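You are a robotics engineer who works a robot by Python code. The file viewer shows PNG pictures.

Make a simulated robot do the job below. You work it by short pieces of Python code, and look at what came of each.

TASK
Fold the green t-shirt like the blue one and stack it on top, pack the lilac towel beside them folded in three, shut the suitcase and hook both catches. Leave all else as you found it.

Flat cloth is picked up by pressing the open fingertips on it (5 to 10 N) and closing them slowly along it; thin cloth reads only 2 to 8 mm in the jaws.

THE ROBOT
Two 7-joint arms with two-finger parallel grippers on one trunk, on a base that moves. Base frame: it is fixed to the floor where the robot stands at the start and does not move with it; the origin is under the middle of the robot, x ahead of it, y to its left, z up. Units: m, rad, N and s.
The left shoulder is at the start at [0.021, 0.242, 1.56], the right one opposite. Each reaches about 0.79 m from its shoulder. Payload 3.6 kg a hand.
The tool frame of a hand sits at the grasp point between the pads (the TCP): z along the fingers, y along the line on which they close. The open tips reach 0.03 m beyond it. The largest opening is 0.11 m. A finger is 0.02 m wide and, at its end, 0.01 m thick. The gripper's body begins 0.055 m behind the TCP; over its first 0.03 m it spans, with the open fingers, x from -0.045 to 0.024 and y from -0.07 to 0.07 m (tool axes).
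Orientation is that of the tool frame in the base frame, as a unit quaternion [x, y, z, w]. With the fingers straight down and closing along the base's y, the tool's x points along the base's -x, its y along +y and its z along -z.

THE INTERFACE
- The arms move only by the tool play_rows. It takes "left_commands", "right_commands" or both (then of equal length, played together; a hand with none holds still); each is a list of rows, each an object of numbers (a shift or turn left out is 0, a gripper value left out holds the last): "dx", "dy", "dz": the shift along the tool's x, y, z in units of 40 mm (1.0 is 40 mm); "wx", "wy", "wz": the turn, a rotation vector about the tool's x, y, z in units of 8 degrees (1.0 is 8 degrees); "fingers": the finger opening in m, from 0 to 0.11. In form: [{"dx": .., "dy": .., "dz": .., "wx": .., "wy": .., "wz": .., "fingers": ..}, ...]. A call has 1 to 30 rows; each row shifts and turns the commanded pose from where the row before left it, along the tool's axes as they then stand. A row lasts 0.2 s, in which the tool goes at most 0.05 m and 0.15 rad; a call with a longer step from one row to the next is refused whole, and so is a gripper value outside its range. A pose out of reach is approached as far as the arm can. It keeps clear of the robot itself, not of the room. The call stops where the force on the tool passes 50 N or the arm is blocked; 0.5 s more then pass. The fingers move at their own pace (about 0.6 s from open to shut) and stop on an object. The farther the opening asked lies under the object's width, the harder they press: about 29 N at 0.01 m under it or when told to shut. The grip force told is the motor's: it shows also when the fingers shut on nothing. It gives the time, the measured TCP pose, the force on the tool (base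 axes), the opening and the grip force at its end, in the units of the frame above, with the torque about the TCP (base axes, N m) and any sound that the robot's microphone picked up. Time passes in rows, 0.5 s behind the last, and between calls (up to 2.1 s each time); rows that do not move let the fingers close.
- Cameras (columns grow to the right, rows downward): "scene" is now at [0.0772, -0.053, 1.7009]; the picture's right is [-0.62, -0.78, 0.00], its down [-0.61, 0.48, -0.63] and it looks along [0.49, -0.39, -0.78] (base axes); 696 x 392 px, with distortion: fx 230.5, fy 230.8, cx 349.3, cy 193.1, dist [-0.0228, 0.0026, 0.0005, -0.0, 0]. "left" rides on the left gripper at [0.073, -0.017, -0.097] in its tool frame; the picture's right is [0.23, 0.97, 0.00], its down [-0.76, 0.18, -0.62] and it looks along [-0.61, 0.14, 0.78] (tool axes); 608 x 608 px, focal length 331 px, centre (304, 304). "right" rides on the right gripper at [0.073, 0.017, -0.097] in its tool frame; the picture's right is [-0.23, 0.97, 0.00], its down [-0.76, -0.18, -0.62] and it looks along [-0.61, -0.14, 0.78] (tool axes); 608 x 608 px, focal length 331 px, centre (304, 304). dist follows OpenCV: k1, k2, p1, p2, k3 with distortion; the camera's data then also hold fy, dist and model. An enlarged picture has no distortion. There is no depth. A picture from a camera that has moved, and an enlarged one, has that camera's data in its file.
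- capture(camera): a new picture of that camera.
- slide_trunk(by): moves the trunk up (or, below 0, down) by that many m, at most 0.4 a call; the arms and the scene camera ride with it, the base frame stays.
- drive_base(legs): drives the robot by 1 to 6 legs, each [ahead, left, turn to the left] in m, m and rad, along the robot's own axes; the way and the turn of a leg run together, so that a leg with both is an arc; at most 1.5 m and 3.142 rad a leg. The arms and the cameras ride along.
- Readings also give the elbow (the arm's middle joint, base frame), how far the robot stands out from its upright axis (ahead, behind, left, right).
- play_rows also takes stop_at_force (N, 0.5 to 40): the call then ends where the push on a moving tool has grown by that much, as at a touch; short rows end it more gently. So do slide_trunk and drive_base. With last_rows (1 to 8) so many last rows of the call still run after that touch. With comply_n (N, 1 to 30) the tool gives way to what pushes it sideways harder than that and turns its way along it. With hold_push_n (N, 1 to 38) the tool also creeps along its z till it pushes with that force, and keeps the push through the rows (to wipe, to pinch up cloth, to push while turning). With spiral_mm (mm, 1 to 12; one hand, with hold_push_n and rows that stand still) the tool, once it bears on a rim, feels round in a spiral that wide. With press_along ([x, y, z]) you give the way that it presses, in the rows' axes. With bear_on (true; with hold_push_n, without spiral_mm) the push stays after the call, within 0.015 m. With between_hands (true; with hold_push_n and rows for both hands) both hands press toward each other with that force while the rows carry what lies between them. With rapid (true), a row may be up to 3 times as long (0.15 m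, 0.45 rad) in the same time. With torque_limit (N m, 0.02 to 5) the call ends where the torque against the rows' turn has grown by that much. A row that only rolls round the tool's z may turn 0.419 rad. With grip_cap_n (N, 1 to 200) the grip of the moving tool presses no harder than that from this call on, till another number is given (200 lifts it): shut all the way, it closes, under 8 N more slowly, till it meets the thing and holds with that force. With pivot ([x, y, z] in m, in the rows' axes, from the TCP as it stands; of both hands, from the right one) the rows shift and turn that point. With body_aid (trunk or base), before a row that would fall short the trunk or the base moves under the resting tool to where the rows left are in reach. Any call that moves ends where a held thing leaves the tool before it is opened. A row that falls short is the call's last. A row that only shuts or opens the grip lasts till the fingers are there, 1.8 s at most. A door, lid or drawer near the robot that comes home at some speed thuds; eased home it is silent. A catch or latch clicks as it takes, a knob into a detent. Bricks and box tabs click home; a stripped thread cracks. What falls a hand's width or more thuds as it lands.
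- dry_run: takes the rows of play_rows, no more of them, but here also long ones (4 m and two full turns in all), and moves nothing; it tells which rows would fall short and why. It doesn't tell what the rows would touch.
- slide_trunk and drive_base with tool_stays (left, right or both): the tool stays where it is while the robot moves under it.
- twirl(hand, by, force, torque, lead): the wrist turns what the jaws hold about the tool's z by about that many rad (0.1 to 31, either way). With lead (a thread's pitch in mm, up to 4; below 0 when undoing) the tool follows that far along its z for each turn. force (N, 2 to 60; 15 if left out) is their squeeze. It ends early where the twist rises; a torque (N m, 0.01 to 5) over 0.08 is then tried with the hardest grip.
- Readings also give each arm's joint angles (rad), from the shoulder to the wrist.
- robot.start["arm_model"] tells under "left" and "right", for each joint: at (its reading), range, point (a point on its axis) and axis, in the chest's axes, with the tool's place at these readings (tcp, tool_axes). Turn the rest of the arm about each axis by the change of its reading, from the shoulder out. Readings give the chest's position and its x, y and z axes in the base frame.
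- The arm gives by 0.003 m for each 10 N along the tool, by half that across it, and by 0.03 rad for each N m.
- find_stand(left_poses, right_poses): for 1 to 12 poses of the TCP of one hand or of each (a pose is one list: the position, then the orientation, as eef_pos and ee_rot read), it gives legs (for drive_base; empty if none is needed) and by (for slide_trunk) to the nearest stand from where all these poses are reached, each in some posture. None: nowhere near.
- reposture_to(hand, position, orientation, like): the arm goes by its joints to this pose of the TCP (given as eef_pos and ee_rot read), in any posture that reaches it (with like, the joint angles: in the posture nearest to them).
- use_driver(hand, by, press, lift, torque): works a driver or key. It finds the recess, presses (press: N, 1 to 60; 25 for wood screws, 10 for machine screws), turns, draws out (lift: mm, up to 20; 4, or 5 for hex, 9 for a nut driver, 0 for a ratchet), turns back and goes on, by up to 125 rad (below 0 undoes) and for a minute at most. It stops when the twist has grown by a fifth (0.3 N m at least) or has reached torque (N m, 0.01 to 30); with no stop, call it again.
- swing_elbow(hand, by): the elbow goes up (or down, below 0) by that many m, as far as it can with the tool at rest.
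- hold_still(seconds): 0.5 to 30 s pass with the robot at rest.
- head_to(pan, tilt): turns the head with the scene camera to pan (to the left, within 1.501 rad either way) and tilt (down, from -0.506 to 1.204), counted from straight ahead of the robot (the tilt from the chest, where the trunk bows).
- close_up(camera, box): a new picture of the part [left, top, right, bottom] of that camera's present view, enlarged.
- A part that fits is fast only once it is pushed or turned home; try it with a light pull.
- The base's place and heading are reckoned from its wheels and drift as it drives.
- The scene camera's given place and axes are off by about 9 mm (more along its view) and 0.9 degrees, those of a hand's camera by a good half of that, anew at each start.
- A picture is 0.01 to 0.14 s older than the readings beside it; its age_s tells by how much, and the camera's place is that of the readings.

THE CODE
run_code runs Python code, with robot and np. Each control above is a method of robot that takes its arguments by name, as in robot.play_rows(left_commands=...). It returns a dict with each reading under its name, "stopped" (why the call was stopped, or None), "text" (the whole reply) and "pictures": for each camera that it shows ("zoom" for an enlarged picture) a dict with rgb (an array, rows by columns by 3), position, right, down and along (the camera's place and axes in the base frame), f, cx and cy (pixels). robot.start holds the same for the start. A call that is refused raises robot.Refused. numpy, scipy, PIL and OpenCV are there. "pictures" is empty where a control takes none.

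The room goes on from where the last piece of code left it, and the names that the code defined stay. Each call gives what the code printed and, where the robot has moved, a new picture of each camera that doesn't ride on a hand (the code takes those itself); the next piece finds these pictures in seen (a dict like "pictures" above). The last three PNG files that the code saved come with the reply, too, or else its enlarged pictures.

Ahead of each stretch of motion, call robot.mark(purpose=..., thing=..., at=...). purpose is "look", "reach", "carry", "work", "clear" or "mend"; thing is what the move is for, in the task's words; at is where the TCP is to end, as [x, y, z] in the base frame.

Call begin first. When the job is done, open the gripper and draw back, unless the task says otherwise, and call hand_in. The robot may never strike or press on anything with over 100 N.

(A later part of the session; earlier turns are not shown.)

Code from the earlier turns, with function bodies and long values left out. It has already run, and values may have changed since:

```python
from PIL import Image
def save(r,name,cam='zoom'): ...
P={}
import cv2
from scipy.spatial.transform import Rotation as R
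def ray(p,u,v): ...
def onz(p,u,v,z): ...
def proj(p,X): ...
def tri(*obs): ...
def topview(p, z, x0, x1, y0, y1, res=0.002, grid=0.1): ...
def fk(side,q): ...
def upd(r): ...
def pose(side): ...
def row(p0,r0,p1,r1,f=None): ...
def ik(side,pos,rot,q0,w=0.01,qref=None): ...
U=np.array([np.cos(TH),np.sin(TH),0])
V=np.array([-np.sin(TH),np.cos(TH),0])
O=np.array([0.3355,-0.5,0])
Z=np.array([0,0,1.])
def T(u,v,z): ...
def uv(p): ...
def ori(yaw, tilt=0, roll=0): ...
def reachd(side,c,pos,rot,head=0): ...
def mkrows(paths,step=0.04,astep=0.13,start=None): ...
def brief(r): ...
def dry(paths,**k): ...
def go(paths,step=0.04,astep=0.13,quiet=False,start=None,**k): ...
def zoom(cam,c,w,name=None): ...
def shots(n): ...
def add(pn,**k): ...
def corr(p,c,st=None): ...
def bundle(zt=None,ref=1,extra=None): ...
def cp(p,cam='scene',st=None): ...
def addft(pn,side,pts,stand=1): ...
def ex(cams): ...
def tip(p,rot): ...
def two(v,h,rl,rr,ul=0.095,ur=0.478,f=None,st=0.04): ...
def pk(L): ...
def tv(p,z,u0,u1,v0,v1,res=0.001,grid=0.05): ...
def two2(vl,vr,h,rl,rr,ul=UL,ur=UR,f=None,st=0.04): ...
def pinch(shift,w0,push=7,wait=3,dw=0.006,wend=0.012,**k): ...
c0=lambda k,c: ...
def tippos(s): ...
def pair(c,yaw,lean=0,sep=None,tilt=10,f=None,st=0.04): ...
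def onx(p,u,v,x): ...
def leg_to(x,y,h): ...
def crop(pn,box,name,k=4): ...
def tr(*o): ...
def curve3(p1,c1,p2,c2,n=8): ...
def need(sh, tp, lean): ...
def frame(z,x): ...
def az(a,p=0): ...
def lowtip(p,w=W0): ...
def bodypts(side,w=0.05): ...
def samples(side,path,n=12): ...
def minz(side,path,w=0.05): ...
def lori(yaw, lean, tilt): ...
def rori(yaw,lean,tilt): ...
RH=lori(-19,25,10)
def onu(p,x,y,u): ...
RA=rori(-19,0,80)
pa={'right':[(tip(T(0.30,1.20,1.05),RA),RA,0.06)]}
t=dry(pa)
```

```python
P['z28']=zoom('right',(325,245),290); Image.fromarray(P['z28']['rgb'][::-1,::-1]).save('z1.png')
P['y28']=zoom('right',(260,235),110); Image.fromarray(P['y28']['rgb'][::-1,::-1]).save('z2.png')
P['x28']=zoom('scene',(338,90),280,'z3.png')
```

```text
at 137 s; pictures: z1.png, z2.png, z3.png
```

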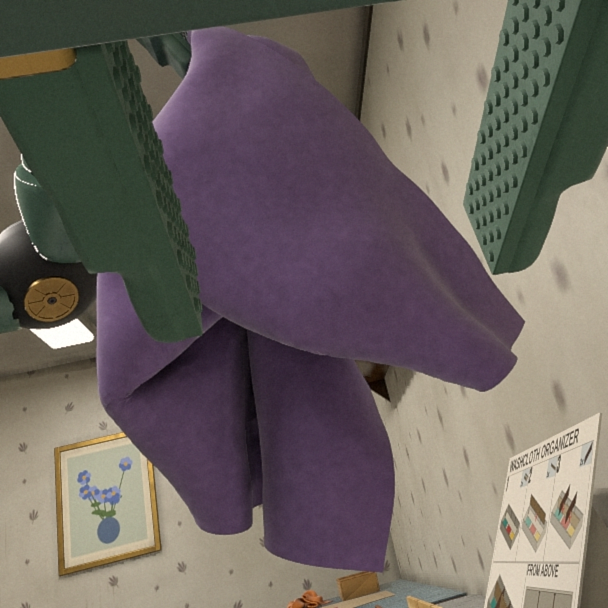

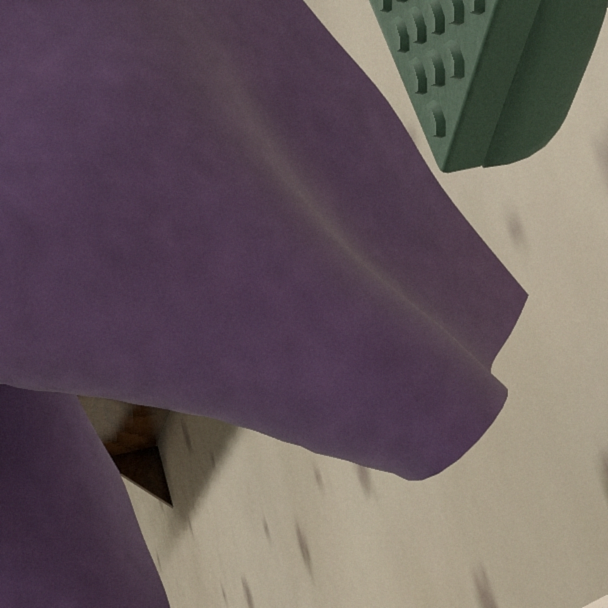

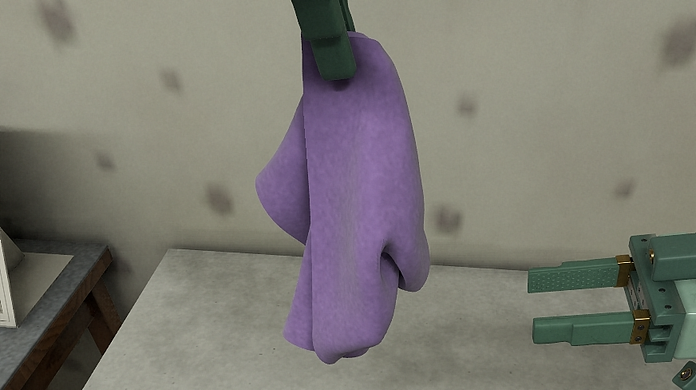

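```python
def epi(p1,pts,p2,name,dr=(0.12,0.45),flip=False):
    im=np.ascontiguousarray(p2['rgb']).copy(); cols=[(255,0,0),(0,255,0),(0,128,255),(255,255,0),(255,128,0)]
    for k,xy in enumerate(pts):
        o,d=ray(p1,*xy); ds=np.arange(dr[0],dr[1],0.02); q=proj(p2,o+ds[:,None]*d)
        for i,(dd,w) in enumerate(zip(ds,q)):
            if abs(w).max()<2000:
                cv2.circle(im,(int(w[0]),int(w[1])),2,cols[k],-1)
                if i%2==0: cv2.putText(im,'%d'%round(dd*100),(int(w[0])+3,int(w[1])-3),0,0.35,cols[k],1)
    Image.fromarray(im).save(name)
zr=cp(P['z28'],'right'); pts=[(607-x,607-y) for x,y in((524,322),(485,390),(385,572),(105,403))]
epi(zr,pts,cp(P['x28']),'z1.png'); epi(zr,pts,cp(P['l28'],'left'),'z2.png')
for xy in pts:
    o,d=ray(zr,*xy); print([uv(o+dd*d).round(3).tolist() for dd in(0.24,0.28,0.32)])
```

```text
[[0.364, 1.283, 1.049], [0.378, 1.32, 1.057], [0.391, 1.357, 1.066]]
[[0.347, 1.292, 1.032], [0.358, 1.33, 1.038], [0.368, 1.368, 1.043]]
[[0.303, 1.302, 0.989], [0.307, 1.342, 0.988], [0.31, 1.382, 0.986]]
[[0.228, 1.29, 1.054], [0.219, 1.328, 1.063], [0.21, 1.366, 1.072]]
at 137 s; pictures: z1.png, z2.png
```

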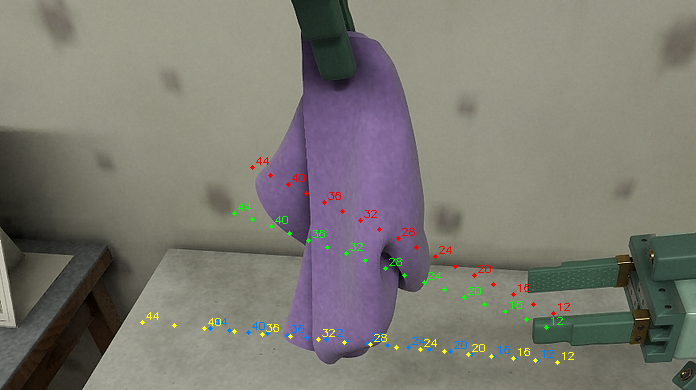

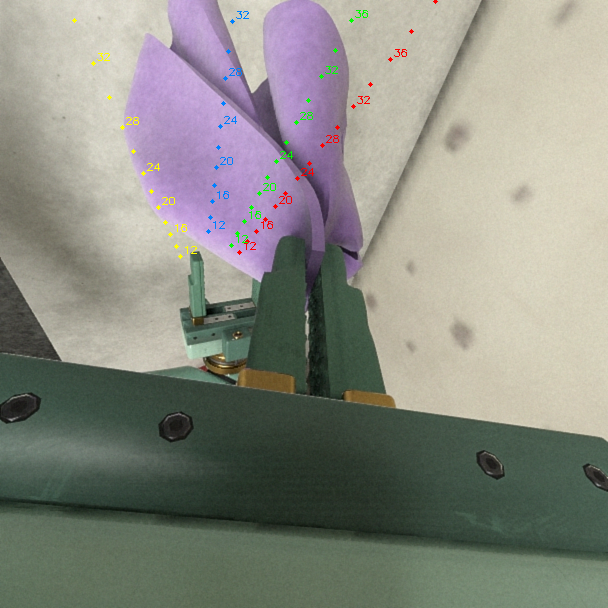

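```python
RH2=RH*R.from_euler('z',115,degrees=True)
pa={'left':[(tip(T(0.28,1.385,1.23),RH2),RH2)]}
t=dry(pa)
if 'every row' in t:
    robot.mark(purpose='work',thing='lilac towel',at=pa['left'][-1][0].tolist())
    r=go(pa,astep=0.11); r=upd(robot.hold_still(seconds=1.5)); shots(29)
    P['z29']=zoom('right',(315,245),290); Image.fromarray(P['z29']['rgb'][::-1,::-1]).save('z1.png')
    P['x29']=zoom('scene',(338,90),280,'z3.png')
    Image.fromarray(P['l29']['rgb']).save('z2.png')
```

```text
rows 16 | every row is in reach
t: 140.8
left_eef_pos: [1.0406, 0.7274, 1.2569]
left_ee_rot: [0.895, -0.383, 0.218, 0.071]
left_ft_force: [-0.1, 0.0, -0.8]
left_width: 0.0042
left_grip_force: 29.1
left_joint angles: [1.787, 0.445, -0.949, 1.682, 2.304, -2.44, -1.545]
left_elbow: [0.9662, 1.013, 1.2509]
right_eef_pos: [1.0001, 0.5095, 1.0547]
right_ee_rot: [-0.445, 0.624, 0.372, 0.523]
right_ft_force: [-0.3, 0.1, 0.7]
right_width: 0.0597
right_grip_force: 0.0
right_joint angles: [0.892, 0.503, -0.524, 1.381, 2.473, -1.525, -0.749]
right_elbow: [0.657, 0.343, 1.023]
left joints allow a turn about the tool's z of: [1.745, -5.585]
robot x, y, heading: [0.5165, 0.7864, -0.328]
stands out: [0.61, 0.32, 0.43, 0.46]
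chest position: [0.5599, 0.7767, 1.2103]
at 143 s; pictures: scene, z1.png, z3.png, z2.png
```

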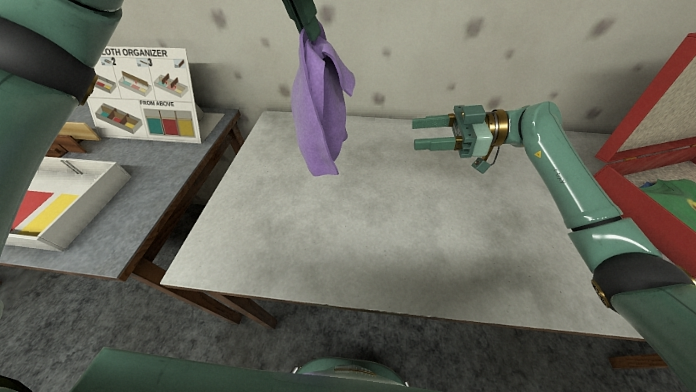

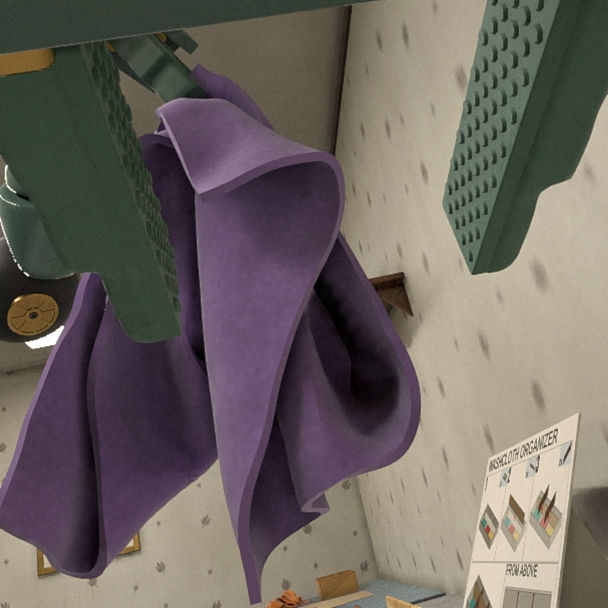

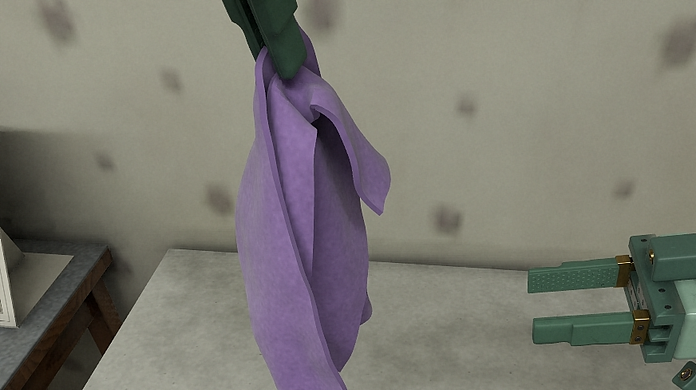

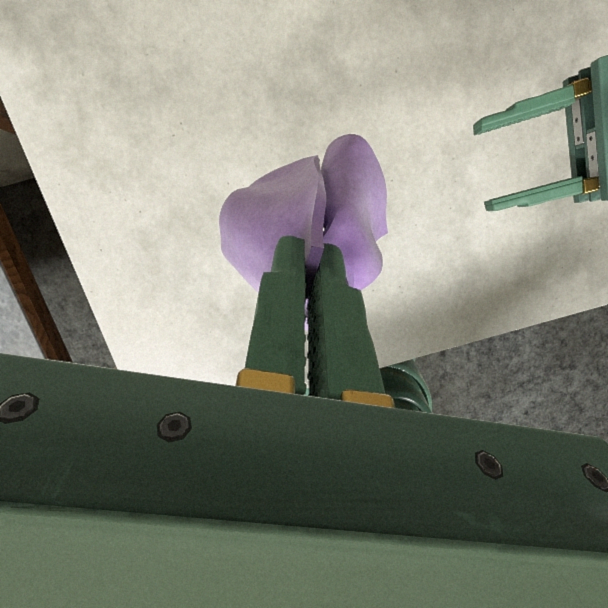

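```python
zr=cp(P['z29'],'right'); fl=lambda x,y:(607-x,607-y)
pts=[fl(255,603),fl(200,195),fl(310,505),fl(100,575),fl(335,170)]
P['w29']=zoom('scene',(330,110),280)
epi(zr,pts,cp(P['w29']),'z1.png'); epi(zr,pts,cp(P['l29'],'left'),'z2.png')
for xy in pts:
    o,d=ray(zr,*xy); print([uv(o+dd*d).round(3).tolist() for dd in(0.24,0.28,0.32)])
print('D',tr((zr,*fl(200,195)),(cp(P['x29']),382,213),(cp(P['l29'],'left'),387,234)))
P['y29']=zoom('right',(335,150),150); Image.fromarray(P['y29']['rgb'][::-1,::-1]).save('z3.png')
```

```text
[[0.27, 1.303, 0.989], [0.268, 1.343, 0.987], [0.266, 1.383, 0.985]]
[[0.274, 1.275, 1.111], [0.273, 1.31, 1.13], [0.271, 1.346, 1.148]]
[[0.291, 1.303, 1.011], [0.293, 1.343, 1.013], [0.294, 1.383, 1.015]]
[[0.228, 1.297, 1.006], [0.219, 1.336, 1.007], [0.21, 1.375, 1.008]]
[[0.321, 1.272, 1.11], [0.327, 1.307, 1.128], [0.334, 1.342, 1.147]]
D (array([0.2736, 1.3239, 1.1378]), array([0.0016, 0.0017, 0.0025]))
at 143 s; pictures: z1.png, z2.png, z3.png
```

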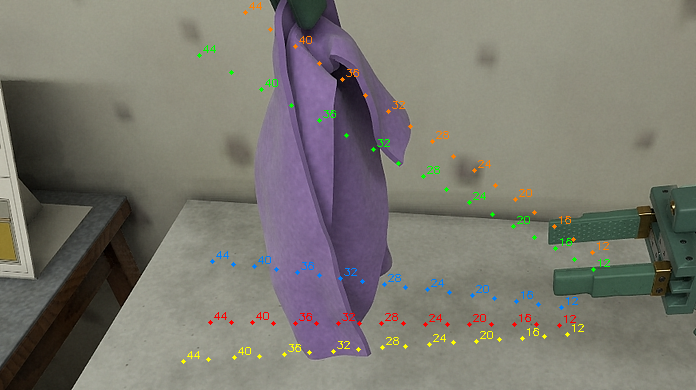

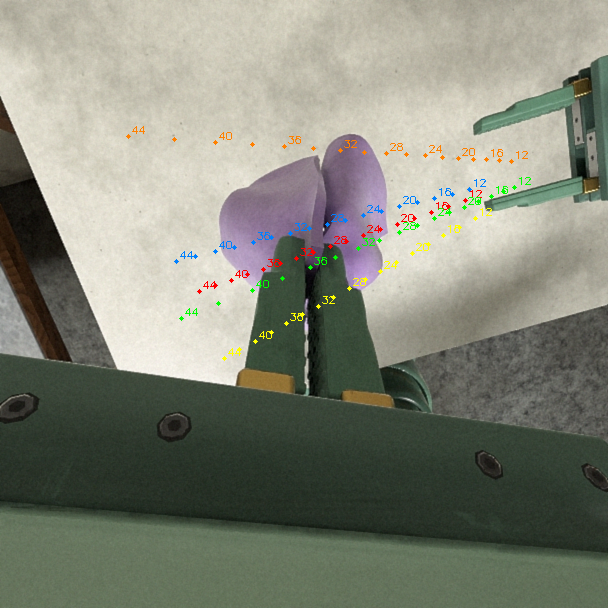

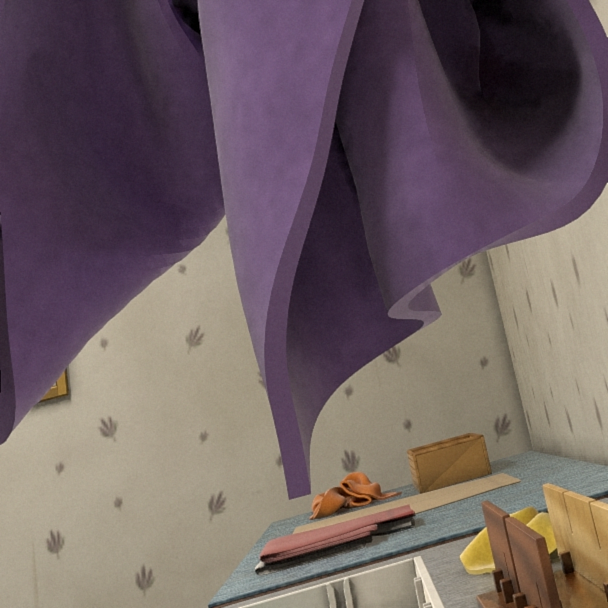

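```python
RA=rori(-19,0,110)
pa={'right':[(tip(T(0.268,1.28,0.99),RA),RA,0.036,0.025)]}
t=dry(pa); print(minz('right',pa['right']))
if 'every row' in t:
    robot.mark(purpose='mend',thing='lilac towel',at=tip(T(0.268,1.37,1.02),RA).tolist())
    r=go(pa); shots(30)
    P['z30']=zoom('right',(300,245),290); Image.fromarray(P['z30']['rgb'][::-1,::-1]).save('z1.png')
    P['x30']=zoom('scene',(345,135),170,'z3.png')
    Image.fromarray(P['r30']['rgb'][::-1,::-1]).save('z2.png')
```

```text
rows 5 | every row is in reach
{'body': np.float64(0.928), 'cam': np.float64(0.832), 'blk': np.float64(0.906), 'fin': np.float64(0.981)}
t: 144.9
left_eef_pos: [1.0409, 0.7271, 1.2564]
left_ee_rot: [0.895, -0.382, 0.218, 0.071]
left_ft_force: [0.1, -0.2, -0.2]
left_width: 0.0042
left_grip_force: 28.6
left_joint angles: [1.785, 0.443, -0.948, 1.681, 2.302, -2.44, -1.543]
left_elbow: [0.967, 1.012, 1.2503]
right_eef_pos: [0.9959, 0.5975, 0.9801]
right_ee_rot: [-0.332, 0.467, 0.477, 0.667]
right_ft_force: [-0.6, 0.3, 1.0]
right_width: 0.0357
right_grip_force: 0.0
right_joint angles: [0.607, 0.105, -0.304, 1.131, 2.642, -1.62, -1.168]
right_elbow: [0.6519, 0.465, 0.944]
right joints allow a turn about the tool's z of: [4.363, -2.094]
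robot x, y, heading: [0.5165, 0.7864, -0.328]
stands out: [0.57, 0.32, 0.43, 0.33]
chest position: [0.56, 0.7767, 1.2099]
at 146 s; pictures: scene, z1.png, z3.png, z2.png
```

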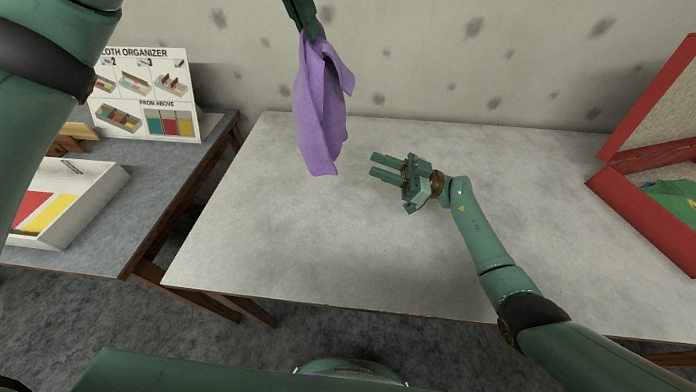

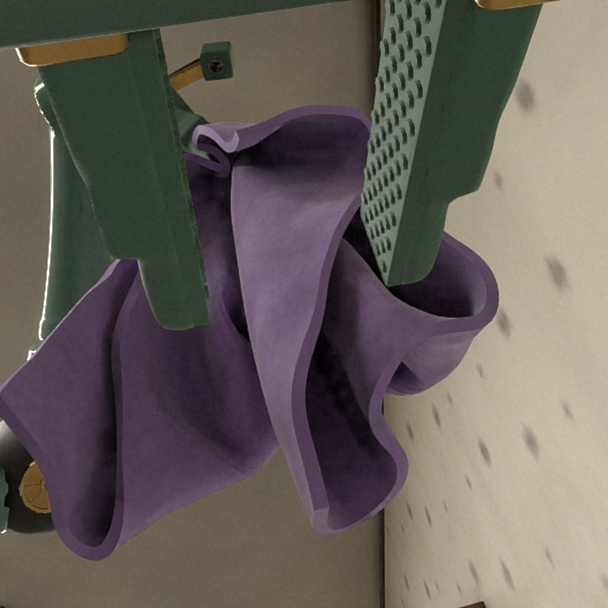

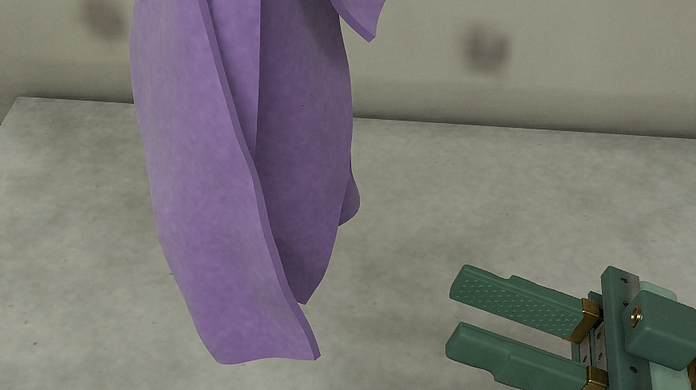

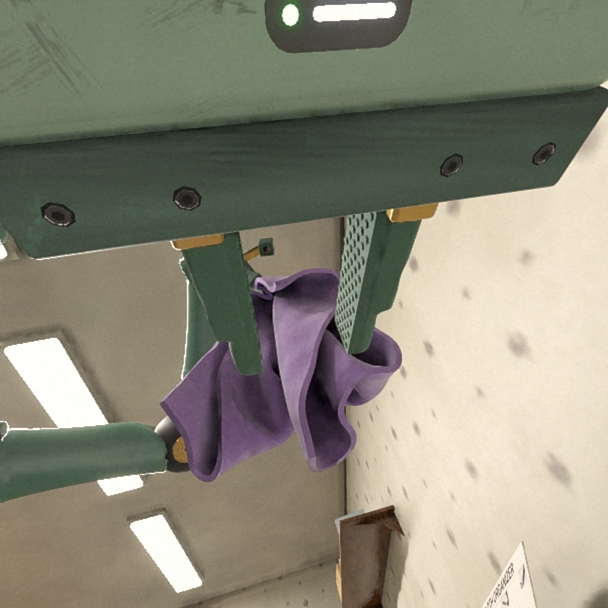

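```python
z0,z1,x1,y0=cp(P['z29'],'right'),cp(P['z30'],'right'),cp(P['x30']),cp(P['y29'],'right')
print('C',tr((z1,*fl(320,510)),(x1,304,304)),tr((z1,*fl(320,510)),(y0,*fl(298,497))))
E=curve3(z1,[fl(*q) for q in((320,510),(303,440),(298,385),(312,330),(325,270),(340,225))],x1,[(304,304),(322,280),(333,248),(345,190),(352,120),(352,70),(340,30)])
print('DC',np.array([uv(x) for x in E]))
E=curve3(z1,[fl(*q) for q in((320,510),(303,440),(298,385),(312,330),(325,270),(340,225))],z0,[fl(*q) for q in((255,603),(243,540),(252,470),(272,400),(295,320),(318,260),(338,200))])
print('DC2',np.array([uv(x) for x in E]))
E=curve3(z1,[fl(*q) for q in((320,510),(325,530),(365,515),(400,475),(375,410),(385,370),(410,345))],y0,[fl(*q) for q in((298,497),(306,450),(330,385),(380,348),(435,318),(395,312),(410,297),(470,258))])
print('BC',np.array([uv(x) for x in E]))
print('A',tr((z1,*fl(2,390)),(x1,317,358)))
```

```text
C (array([0.2678, 1.3627, 0.9865]), array([0.001, 0.001])) (array([0.2683, 1.3609, 0.9862]), array([0., 0.]))
DC [[0.2685 1.3621 0.987 ]
 [0.2681 1.357  0.9959]
 [0.2687 1.3519 1.006 ]
 [0.2704 1.3484 1.0175]
 [0.2765 1.3454 1.0298]
 [0.2833 1.3427 1.0438]
 [0.2909 1.3408 1.0604]
 [0.3011 1.3395 1.0796]]
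DC2 [[0.2821 1.496  1.0706]
 [0.2757 1.4294 1.0465]
 [0.272  1.3835 1.0304]
 [0.2681 1.3298 1.0015]
 [0.2699 1.3049 0.9908]
 [0.2844 1.3482 1.0496]
 [0.2912 1.3418 1.0617]
 [0.3016 1.3411 1.0816]]
BC [[0.2684 1.3615 0.9866]
 [0.2776 1.4002 1.0043]
 [0.2897 1.4026 1.0089]
 [0.3019 1.4063 1.0189]
 [0.2964 1.3779 1.0129]
 [0.2911 1.3536 1.0079]
 [0.295  1.3431 1.0112]
 [0.3049 1.3409 1.0171]]
A (array([0.1847, 1.342 , 1.0342]), array([0.0014, 0.0014]))
at 146 s; pictures: none, as the robot has not moved
```

```python
dC=0.17*U+0.85*V+0.5*Z; dC/=np.linalg.norm(dC)
RC=frame(dC,0.5*V-0.87*Z)
pre=T(0.260,1.333,0.995)
pa={'right':[(tip(pre,RC),RC,0.025,0.02)]}
t=dry({'right':pa['right']+[(tip(pre+0.05*dC,RC),RC)]}); print(minz('right',pa['right']))
if 'every row' in t:
    r=go(pa); 
    P['z31']=zoom('right',(304,245),200); Image.fromarray(P['z31']['rgb'][::-1,::-1]).save('z1.png')
    P['x31']=zoom('scene',(345,155),100,'z3.png')
```

```text
rows 5 | every row is in reach
{'body': np.float64(0.911), 'cam': np.float64(0.819), 'blk': np.float64(0.876), 'fin': np.float64(0.981)}
t: 147.4
left_eef_pos: [1.0411, 0.7272, 1.2565]
left_ee_rot: [0.895, -0.382, 0.219, 0.072]
left_ft_force: [-0.1, 0.1, -0.7]
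left_width: 0.0042
left_grip_force: 29.4
left_joint angles: [1.785, 0.443, -0.948, 1.681, 2.302, -2.44, -1.543]
left_elbow: [0.967, 1.012, 1.2503]
right_eef_pos: [1.0022, 0.652, 0.9801]
right_ee_rot: [-0.228, 0.447, 0.465, 0.73]
right_ft_force: [-0.7, 0.4, 0.8]
right_width: 0.0246
right_grip_force: 0.0
right_joint angles: [0.452, -0.119, -0.185, 1.199, 2.508, -1.456, -1.3]
right_elbow: [0.633, 0.541, 0.9241]
right joints allow a turn about the tool's z of: [4.538, -0.524]
robot x, y, heading: [0.5165, 0.7864, -0.328]
stands out: [0.56, 0.32, 0.43, 0.3]
chest position: [0.5601, 0.7768, 1.21]
at 148 s; pictures: scene, z1.png, z3.png
```

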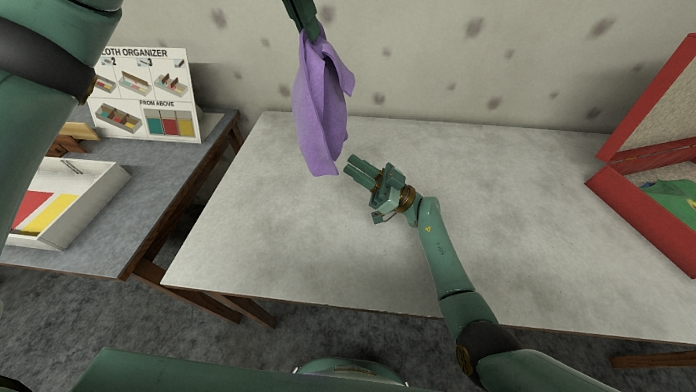

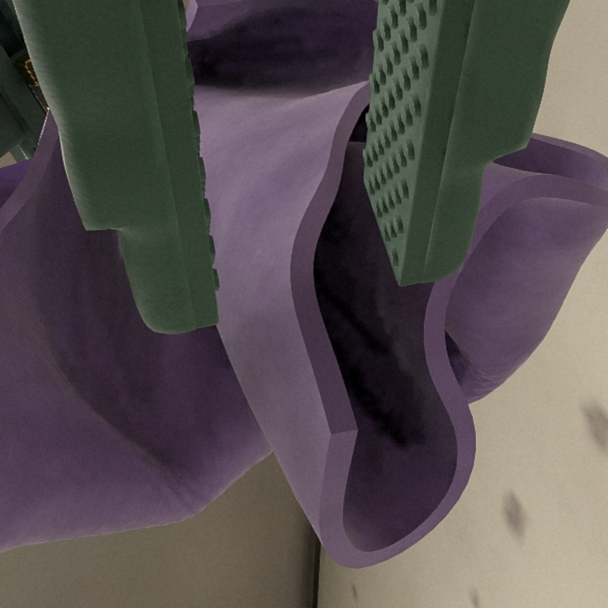

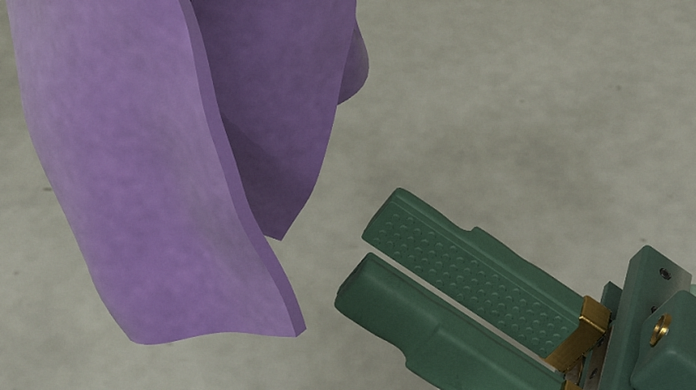

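```python
z2=cp(P['z31'],'right'); print('C',tr((z2,*fl(343,432)),(cp(P['x31']),280,240)))
im=np.ascontiguousarray(P['z31']['rgb']).copy()
pr,rr_=pose('right')
for d,col in((0,(255,0,0)),(0.025,(0,255,0)),(0.05,(0,128,255))):
    for s in(-1,1):
        q=proj(z2,[pr+rr_.apply([x,s*y,0.03+d]) for x,y in((0.009,0.0128),(-0.009,0.0128),(-0.009,0.022),(0.009,0.022))])
        cv2.polylines(im,[q.astype(np.int32)],True,col,1)
Image.fromarray(im[::-1,::-1]).save('z1.png')
```

```text
C (array([0.2663, 1.3603, 0.9879]), array([0.0005, 0.0005]))
at 148 s; pictures: z1.png
```

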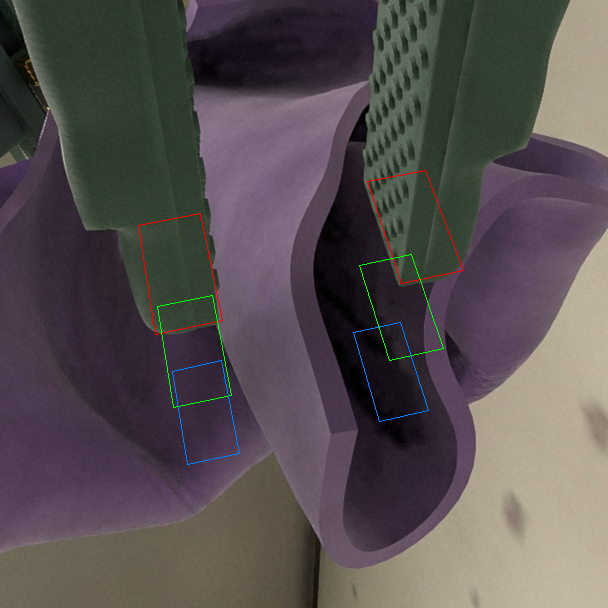

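```python
pa={'right':[(tip(pre+0.022*dC-0.003*U+0.002*Z,RC),RC,0.025,0.012),(tip(pre+0.047*dC-0.002*U+0.002*Z,RC),RC,0.025,0.01)]}
r=go(pa,quiet=True)
P['z32']=zoom('right',(304,245),200); Image.fromarray(P['z32']['rgb'][::-1,::-1]).save('z1.png')
r=upd(robot.play_rows(right_commands=[{'fingers':0.014},{'fingers':0.0},{'fingers':0.0}])); brief(r)
P['z33']=zoom('right',(304,245),200); Image.fromarray(P['z33']['rgb'][::-1,::-1]).save('z2.png')
P['x33']=zoom('scene',(345,155),100,'z3.png')
```

```text
t: 156.0
left_eef_pos: [1.0411, 0.7272, 1.2564]
left_ee_rot: [0.895, -0.382, 0.218, 0.071]
left_ft_force: [0.0, 0.0, -0.3]
left_mean force: [-0.02, -0.07, -0.36]
left_width: 0.0042
left_grip_force: 28.5
left_joint angles: [1.785, 0.443, -0.948, 1.681, 2.302, -2.44, -1.543]
left_elbow: [0.967, 1.012, 1.2503]
right_eef_pos: [1.0208, 0.6895, 1.0054]
right_ee_rot: [-0.226, 0.443, 0.471, 0.728]
right_ft_force: [-0.5, 0.3, 0.8]
right_mean force: [-0.52, 0.21, 0.91]
right_width: 0.0045
right_grip_force: 3.2
right_joint angles: [0.492, -0.197, -0.215, 1.192, 2.428, -1.372, -1.309]
right_elbow: [0.6499, 0.562, 0.9328]
right joints allow a turn about the tool's z of: [4.538, 0.0]
robot x, y, heading: [0.5165, 0.7864, -0.328]
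stands out: [0.56, 0.32, 0.43, 0.3]
chest position: [0.5601, 0.7768, 1.21]
at 156 s; pictures: scene, z1.png, z2.png, z3.png
```

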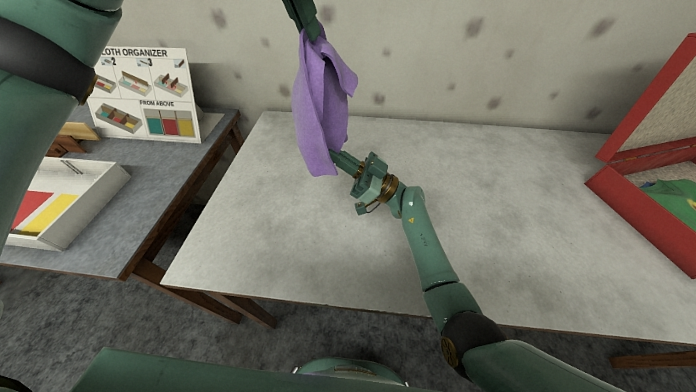

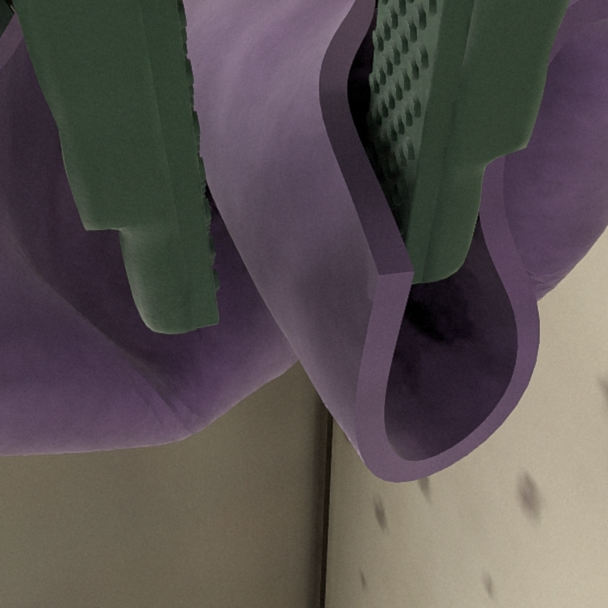

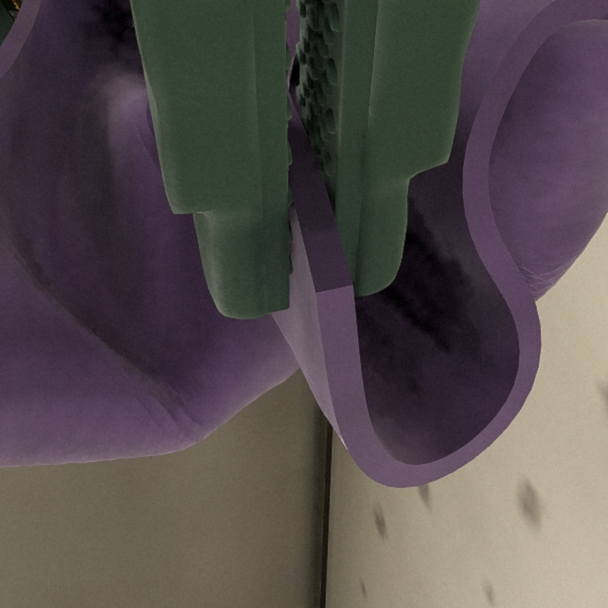

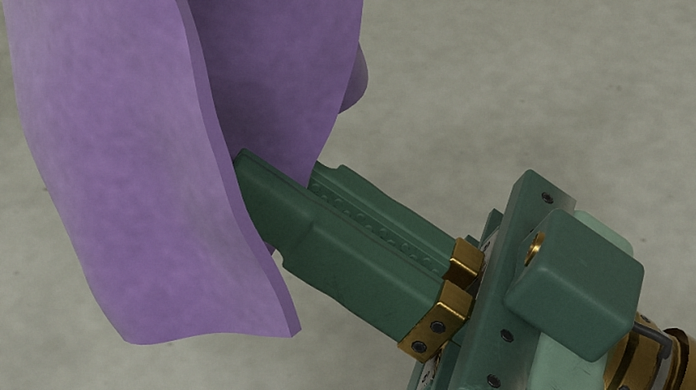

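```python
RG=rori(-19,22,15)
Rm=R.from_rotvec((RG*RC.inv()).as_rotvec()*0.45)*RC
pa={'right':[(tip(T(0.275,1.27,1.09),Rm),Rm,0.0,0.025),(tip(T(0.28,1.20,1.24),RG),RG,0.0,0.025)]}
t=dry(pa)
if 'every row' in t:
    robot.mark(purpose='mend',thing='lilac towel',at=pa['right'][-1][0].tolist())
    r=go(pa); shots(34)
```

```text
rows 15 | every row is in reach
t: 159.5
left_eef_pos: [1.041, 0.7271, 1.2564]
left_ee_rot: [0.895, -0.382, 0.219, 0.072]
left_ft_force: [0.3, -0.3, -0.2]
left_width: 0.0042
left_grip_force: 29.2
left_joint angles: [1.785, 0.443, -0.948, 1.681, 2.302, -2.44, -1.543]
left_elbow: [0.967, 1.012, 1.2503]
right_eef_pos: [0.978, 0.5401, 1.2683]
right_ee_rot: [-0.585, 0.778, -0.081, 0.213]
right_ft_force: [-0.4, 0.5, 0.0]
right_width: 0.0042
right_grip_force: 3.2
right_joint angles: [1.901, 0.461, -1.082, 1.606, 2.292, -2.176, 0.302]
right_elbow: [0.7298, 0.3409, 1.2802]
right joints allow a turn about the tool's z of: [3.491, -3.665]
robot x, y, heading: [0.5165, 0.7864, -0.328]
stands out: [0.56, 0.32, 0.43, 0.43]
chest position: [0.56, 0.7767, 1.21]
at 160 s; pictures: scene, s.png, l.png, r.png
```

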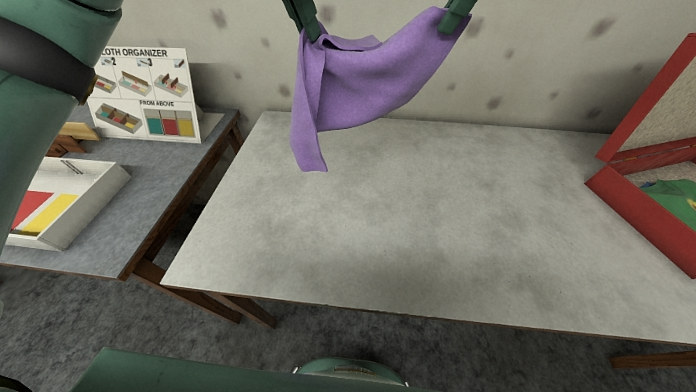

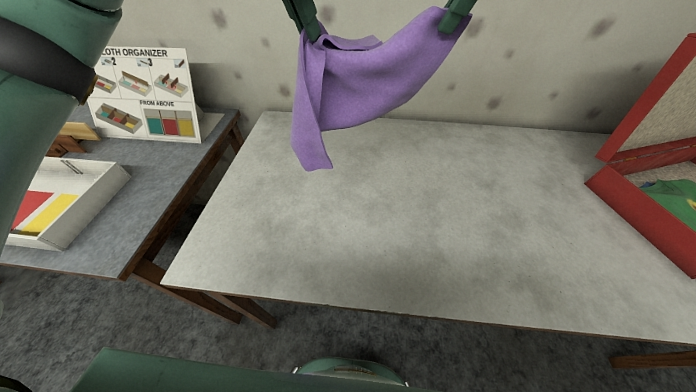

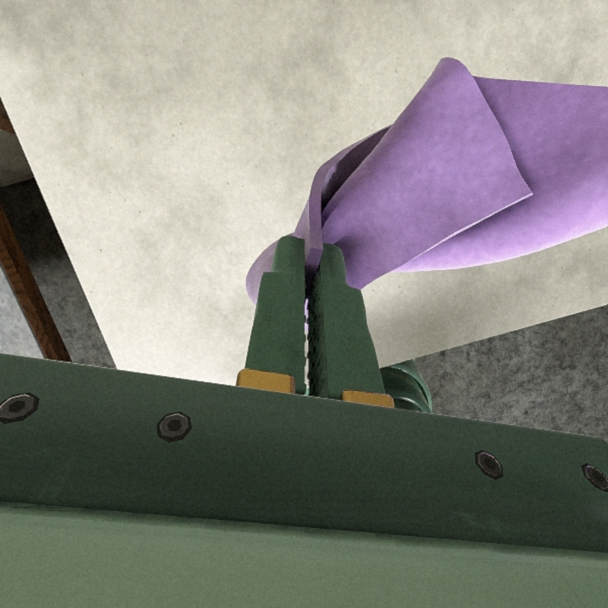

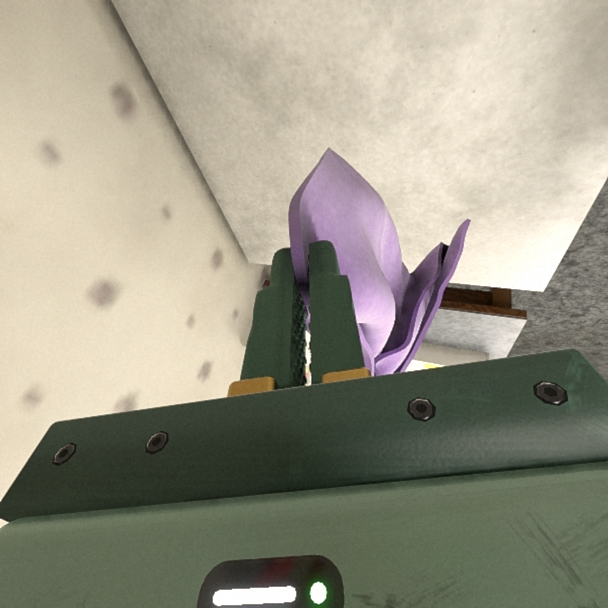

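```python
La=RH*R.from_euler('z',75,degrees=True)
Lb=R.from_euler('z',0)*lori(-19,15,30)*R.from_euler('z',45,degrees=True)
Lc=lori(-19,0,85)
pa={'left':[(tip(T(0.28,1.32,1.10),La),La,None,0.03),(tip(T(0.28,1.32,1.10),La),La,0.04),(tip(T(0.28,1.37,1.12),Lb),Lb,0.04,0.02)]}
pb={'left':[(tip(T(0.28,1.37,1.03),Lc),Lc,0.04)]}
t=dry({'left':pa['left']+pb['left']})
if 'every row' in t:
    robot.mark(purpose='mend',thing='lilac towel',at=pa['left'][-1][0].tolist())
    r=go(pa); shots(35)
```

```text
rows 24 | every row is in reach
t: 165.3
left_eef_pos: [1.0453, 0.7205, 1.1453]
left_ee_rot: [0.941, 0.181, -0.027, 0.283]
left_ft_force: [0.6, -0.2, -0.1]
left_width: 0.0399
left_grip_force: 0.0
left_joint angles: [1.435, 0.59, -0.881, 1.756, 2.087, -1.894, -0.763]
left_elbow: [0.9589, 1.0601, 1.155]
right_eef_pos: [0.9778, 0.5406, 1.2674]
right_ee_rot: [-0.585, 0.778, -0.082, 0.213]
right_ft_force: [-0.6, 0.2, -0.3]
right_width: 0.0042
right_grip_force: 3.1
right_joint angles: [1.899, 0.461, -1.084, 1.609, 2.292, -2.175, 0.304]
right_elbow: [0.7298, 0.3409, 1.2802]
left joints allow a turn about the tool's z of: [2.618, -4.712]
robot x, y, heading: [0.5165, 0.7864, -0.328]
stands out: [0.57, 0.32, 0.47, 0.43]
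chest position: [0.56, 0.7764, 1.2105]
at 166 s; pictures: scene, s.png, l.png, r.png
```

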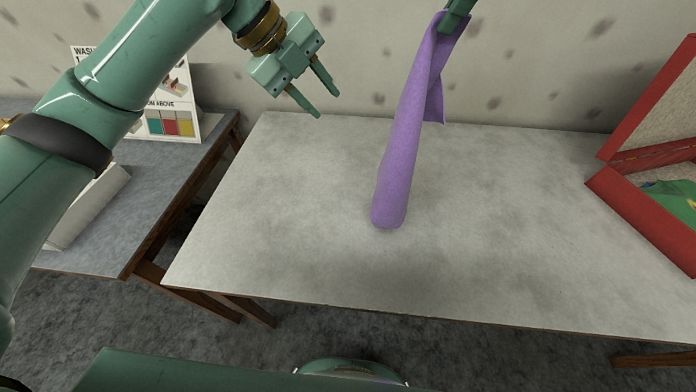

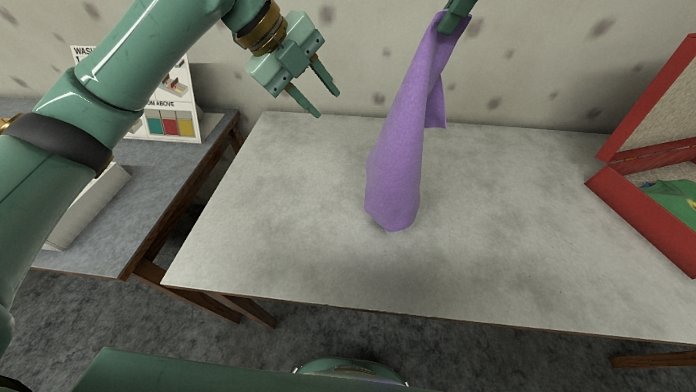

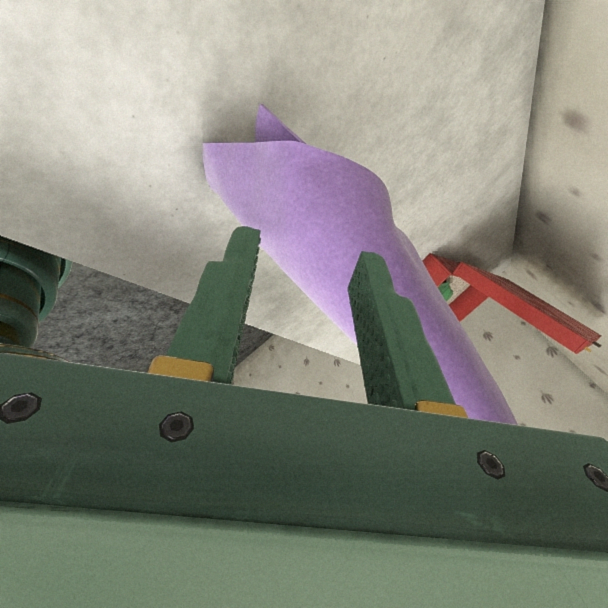

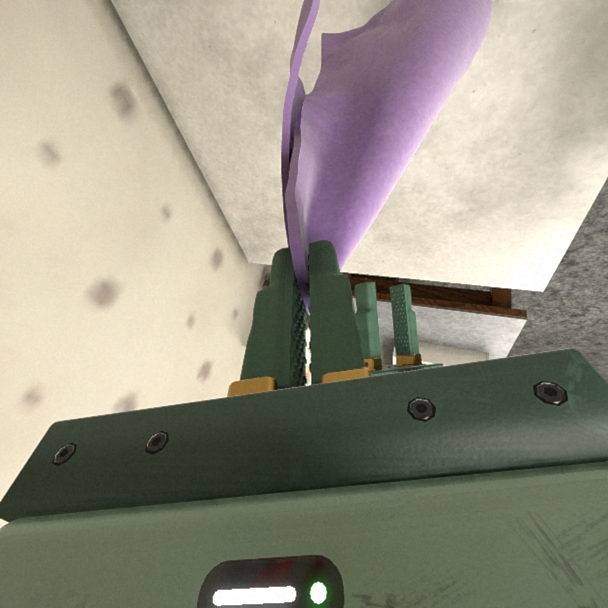

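```python
r=upd(robot.hold_still(seconds=3)); shots(36)
P['x36']=zoom('scene',(430,75),260,'z1.png'); P['w36']=zoom('scene',(410,165),260,'z2.png')
Image.fromarray(np.hstack([P['l36']['rgb'],P['r36']['rgb']])).save('z3.png')
```

```text
at 172 s; pictures: scene, z1.png, z2.png, z3.png
```

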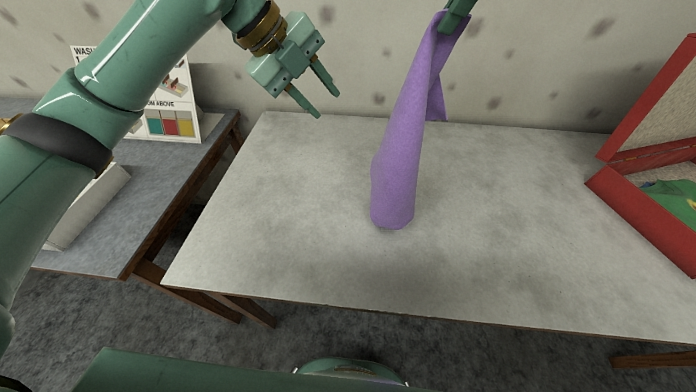

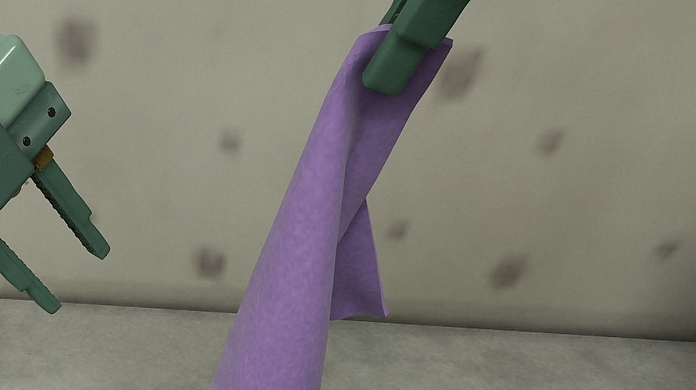

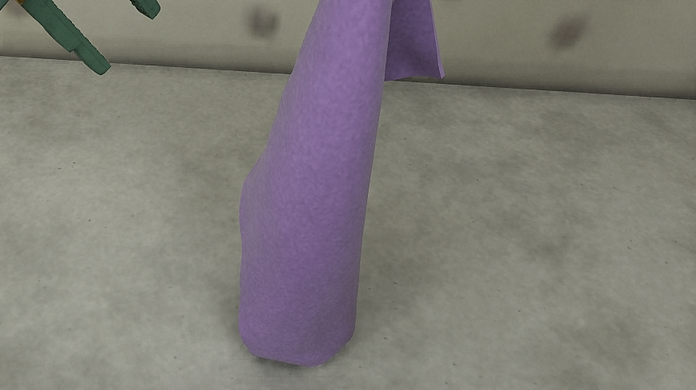

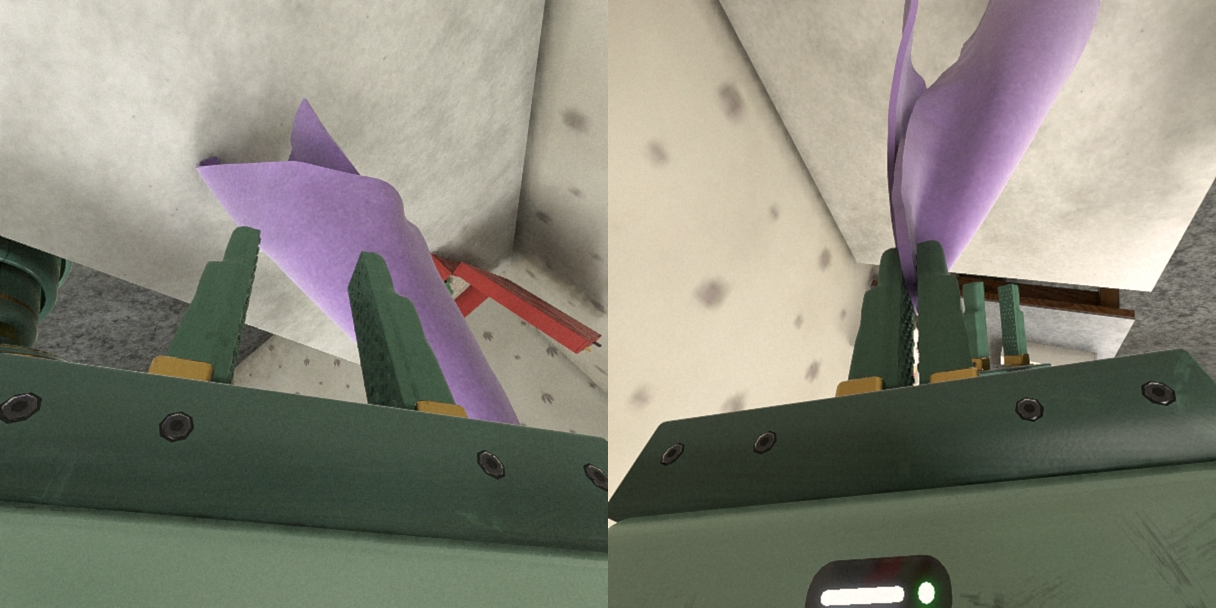

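```python
RG1=RG*R.from_euler('z',-90,degrees=True); RG2=RG*R.from_euler('z',-178,degrees=True)
Lc=lori(-19,0,100); Lm=R.from_rotvec((Lc*pose('left')[1].inv()).as_rotvec()*0.5)*pose('left')[1]
pa={'right':[(tip(T(0.28,1.20,1.255),RG1),RG1),(tip(T(0.28,1.20,1.265),RG2),RG2)],
    'left':[(tip(T(0.27,1.38,1.08),Lm),Lm,0.036),(tip(T(0.26,1.37,1.03),Lc),Lc,0.036)]}
t=dry(pa); print(minz('left',pa['left']))
if 'every row' in t:
    robot.mark(purpose='reach',thing='lilac towel',at=tip(T(0.26,1.26,1.05),Lc).tolist())
    r=go(pa,astep=0.11); r=upd(robot.hold_still(seconds=2)); shots(37)
    P['x37']=zoom('scene',(400,95),260,'z1.png')
    Image.fromarray(np.hstack([P['l37']['rgb'][::-1,::-1],P['r37']['rgb']])).save('z3.png')
```

```text
rows 25 | every row is in reach
{'body': np.float64(0.986), 'cam': np.float64(0.895), 'blk': np.float64(0.977), 'fin': np.float64(1.02)}
t: 179.6
left_eef_pos: [1.0365, 0.7392, 1.0251]
left_ee_rot: [-0.522, -0.375, 0.624, -0.444]
left_ft_force: [0.8, -0.4, -0.2]
left_width: 0.036
left_grip_force: 0.0
left_joint angles: [0.623, 0.431, -0.363, 1.401, 2.704, -1.539, -0.983]
left_elbow: [0.847, 1.062, 0.9669]
right_eef_pos: [0.9786, 0.5396, 1.2922]
right_ee_rot: [0.788, 0.571, 0.218, 0.076]
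right_ft_force: [-0.7, 0.5, -0.4]
right_width: 0.0027
right_grip_force: 29.3
right_joint angles: [1.817, 0.353, -0.855, 1.539, 2.389, -2.51, -2.618]
right_elbow: [0.7522, 0.364, 1.262]
left joints allow a turn about the tool's z of: [2.967, -4.014]
right joints allow a turn about the tool's z of: [6.283, -0.524]
robot x, y, heading: [0.5165, 0.7864, -0.328]
stands out: [0.56, 0.32, 0.44, 0.41]
chest position: [0.5603, 0.777, 1.2099]
at 182 s; pictures: scene, r.png, z1.png, z3.png
```

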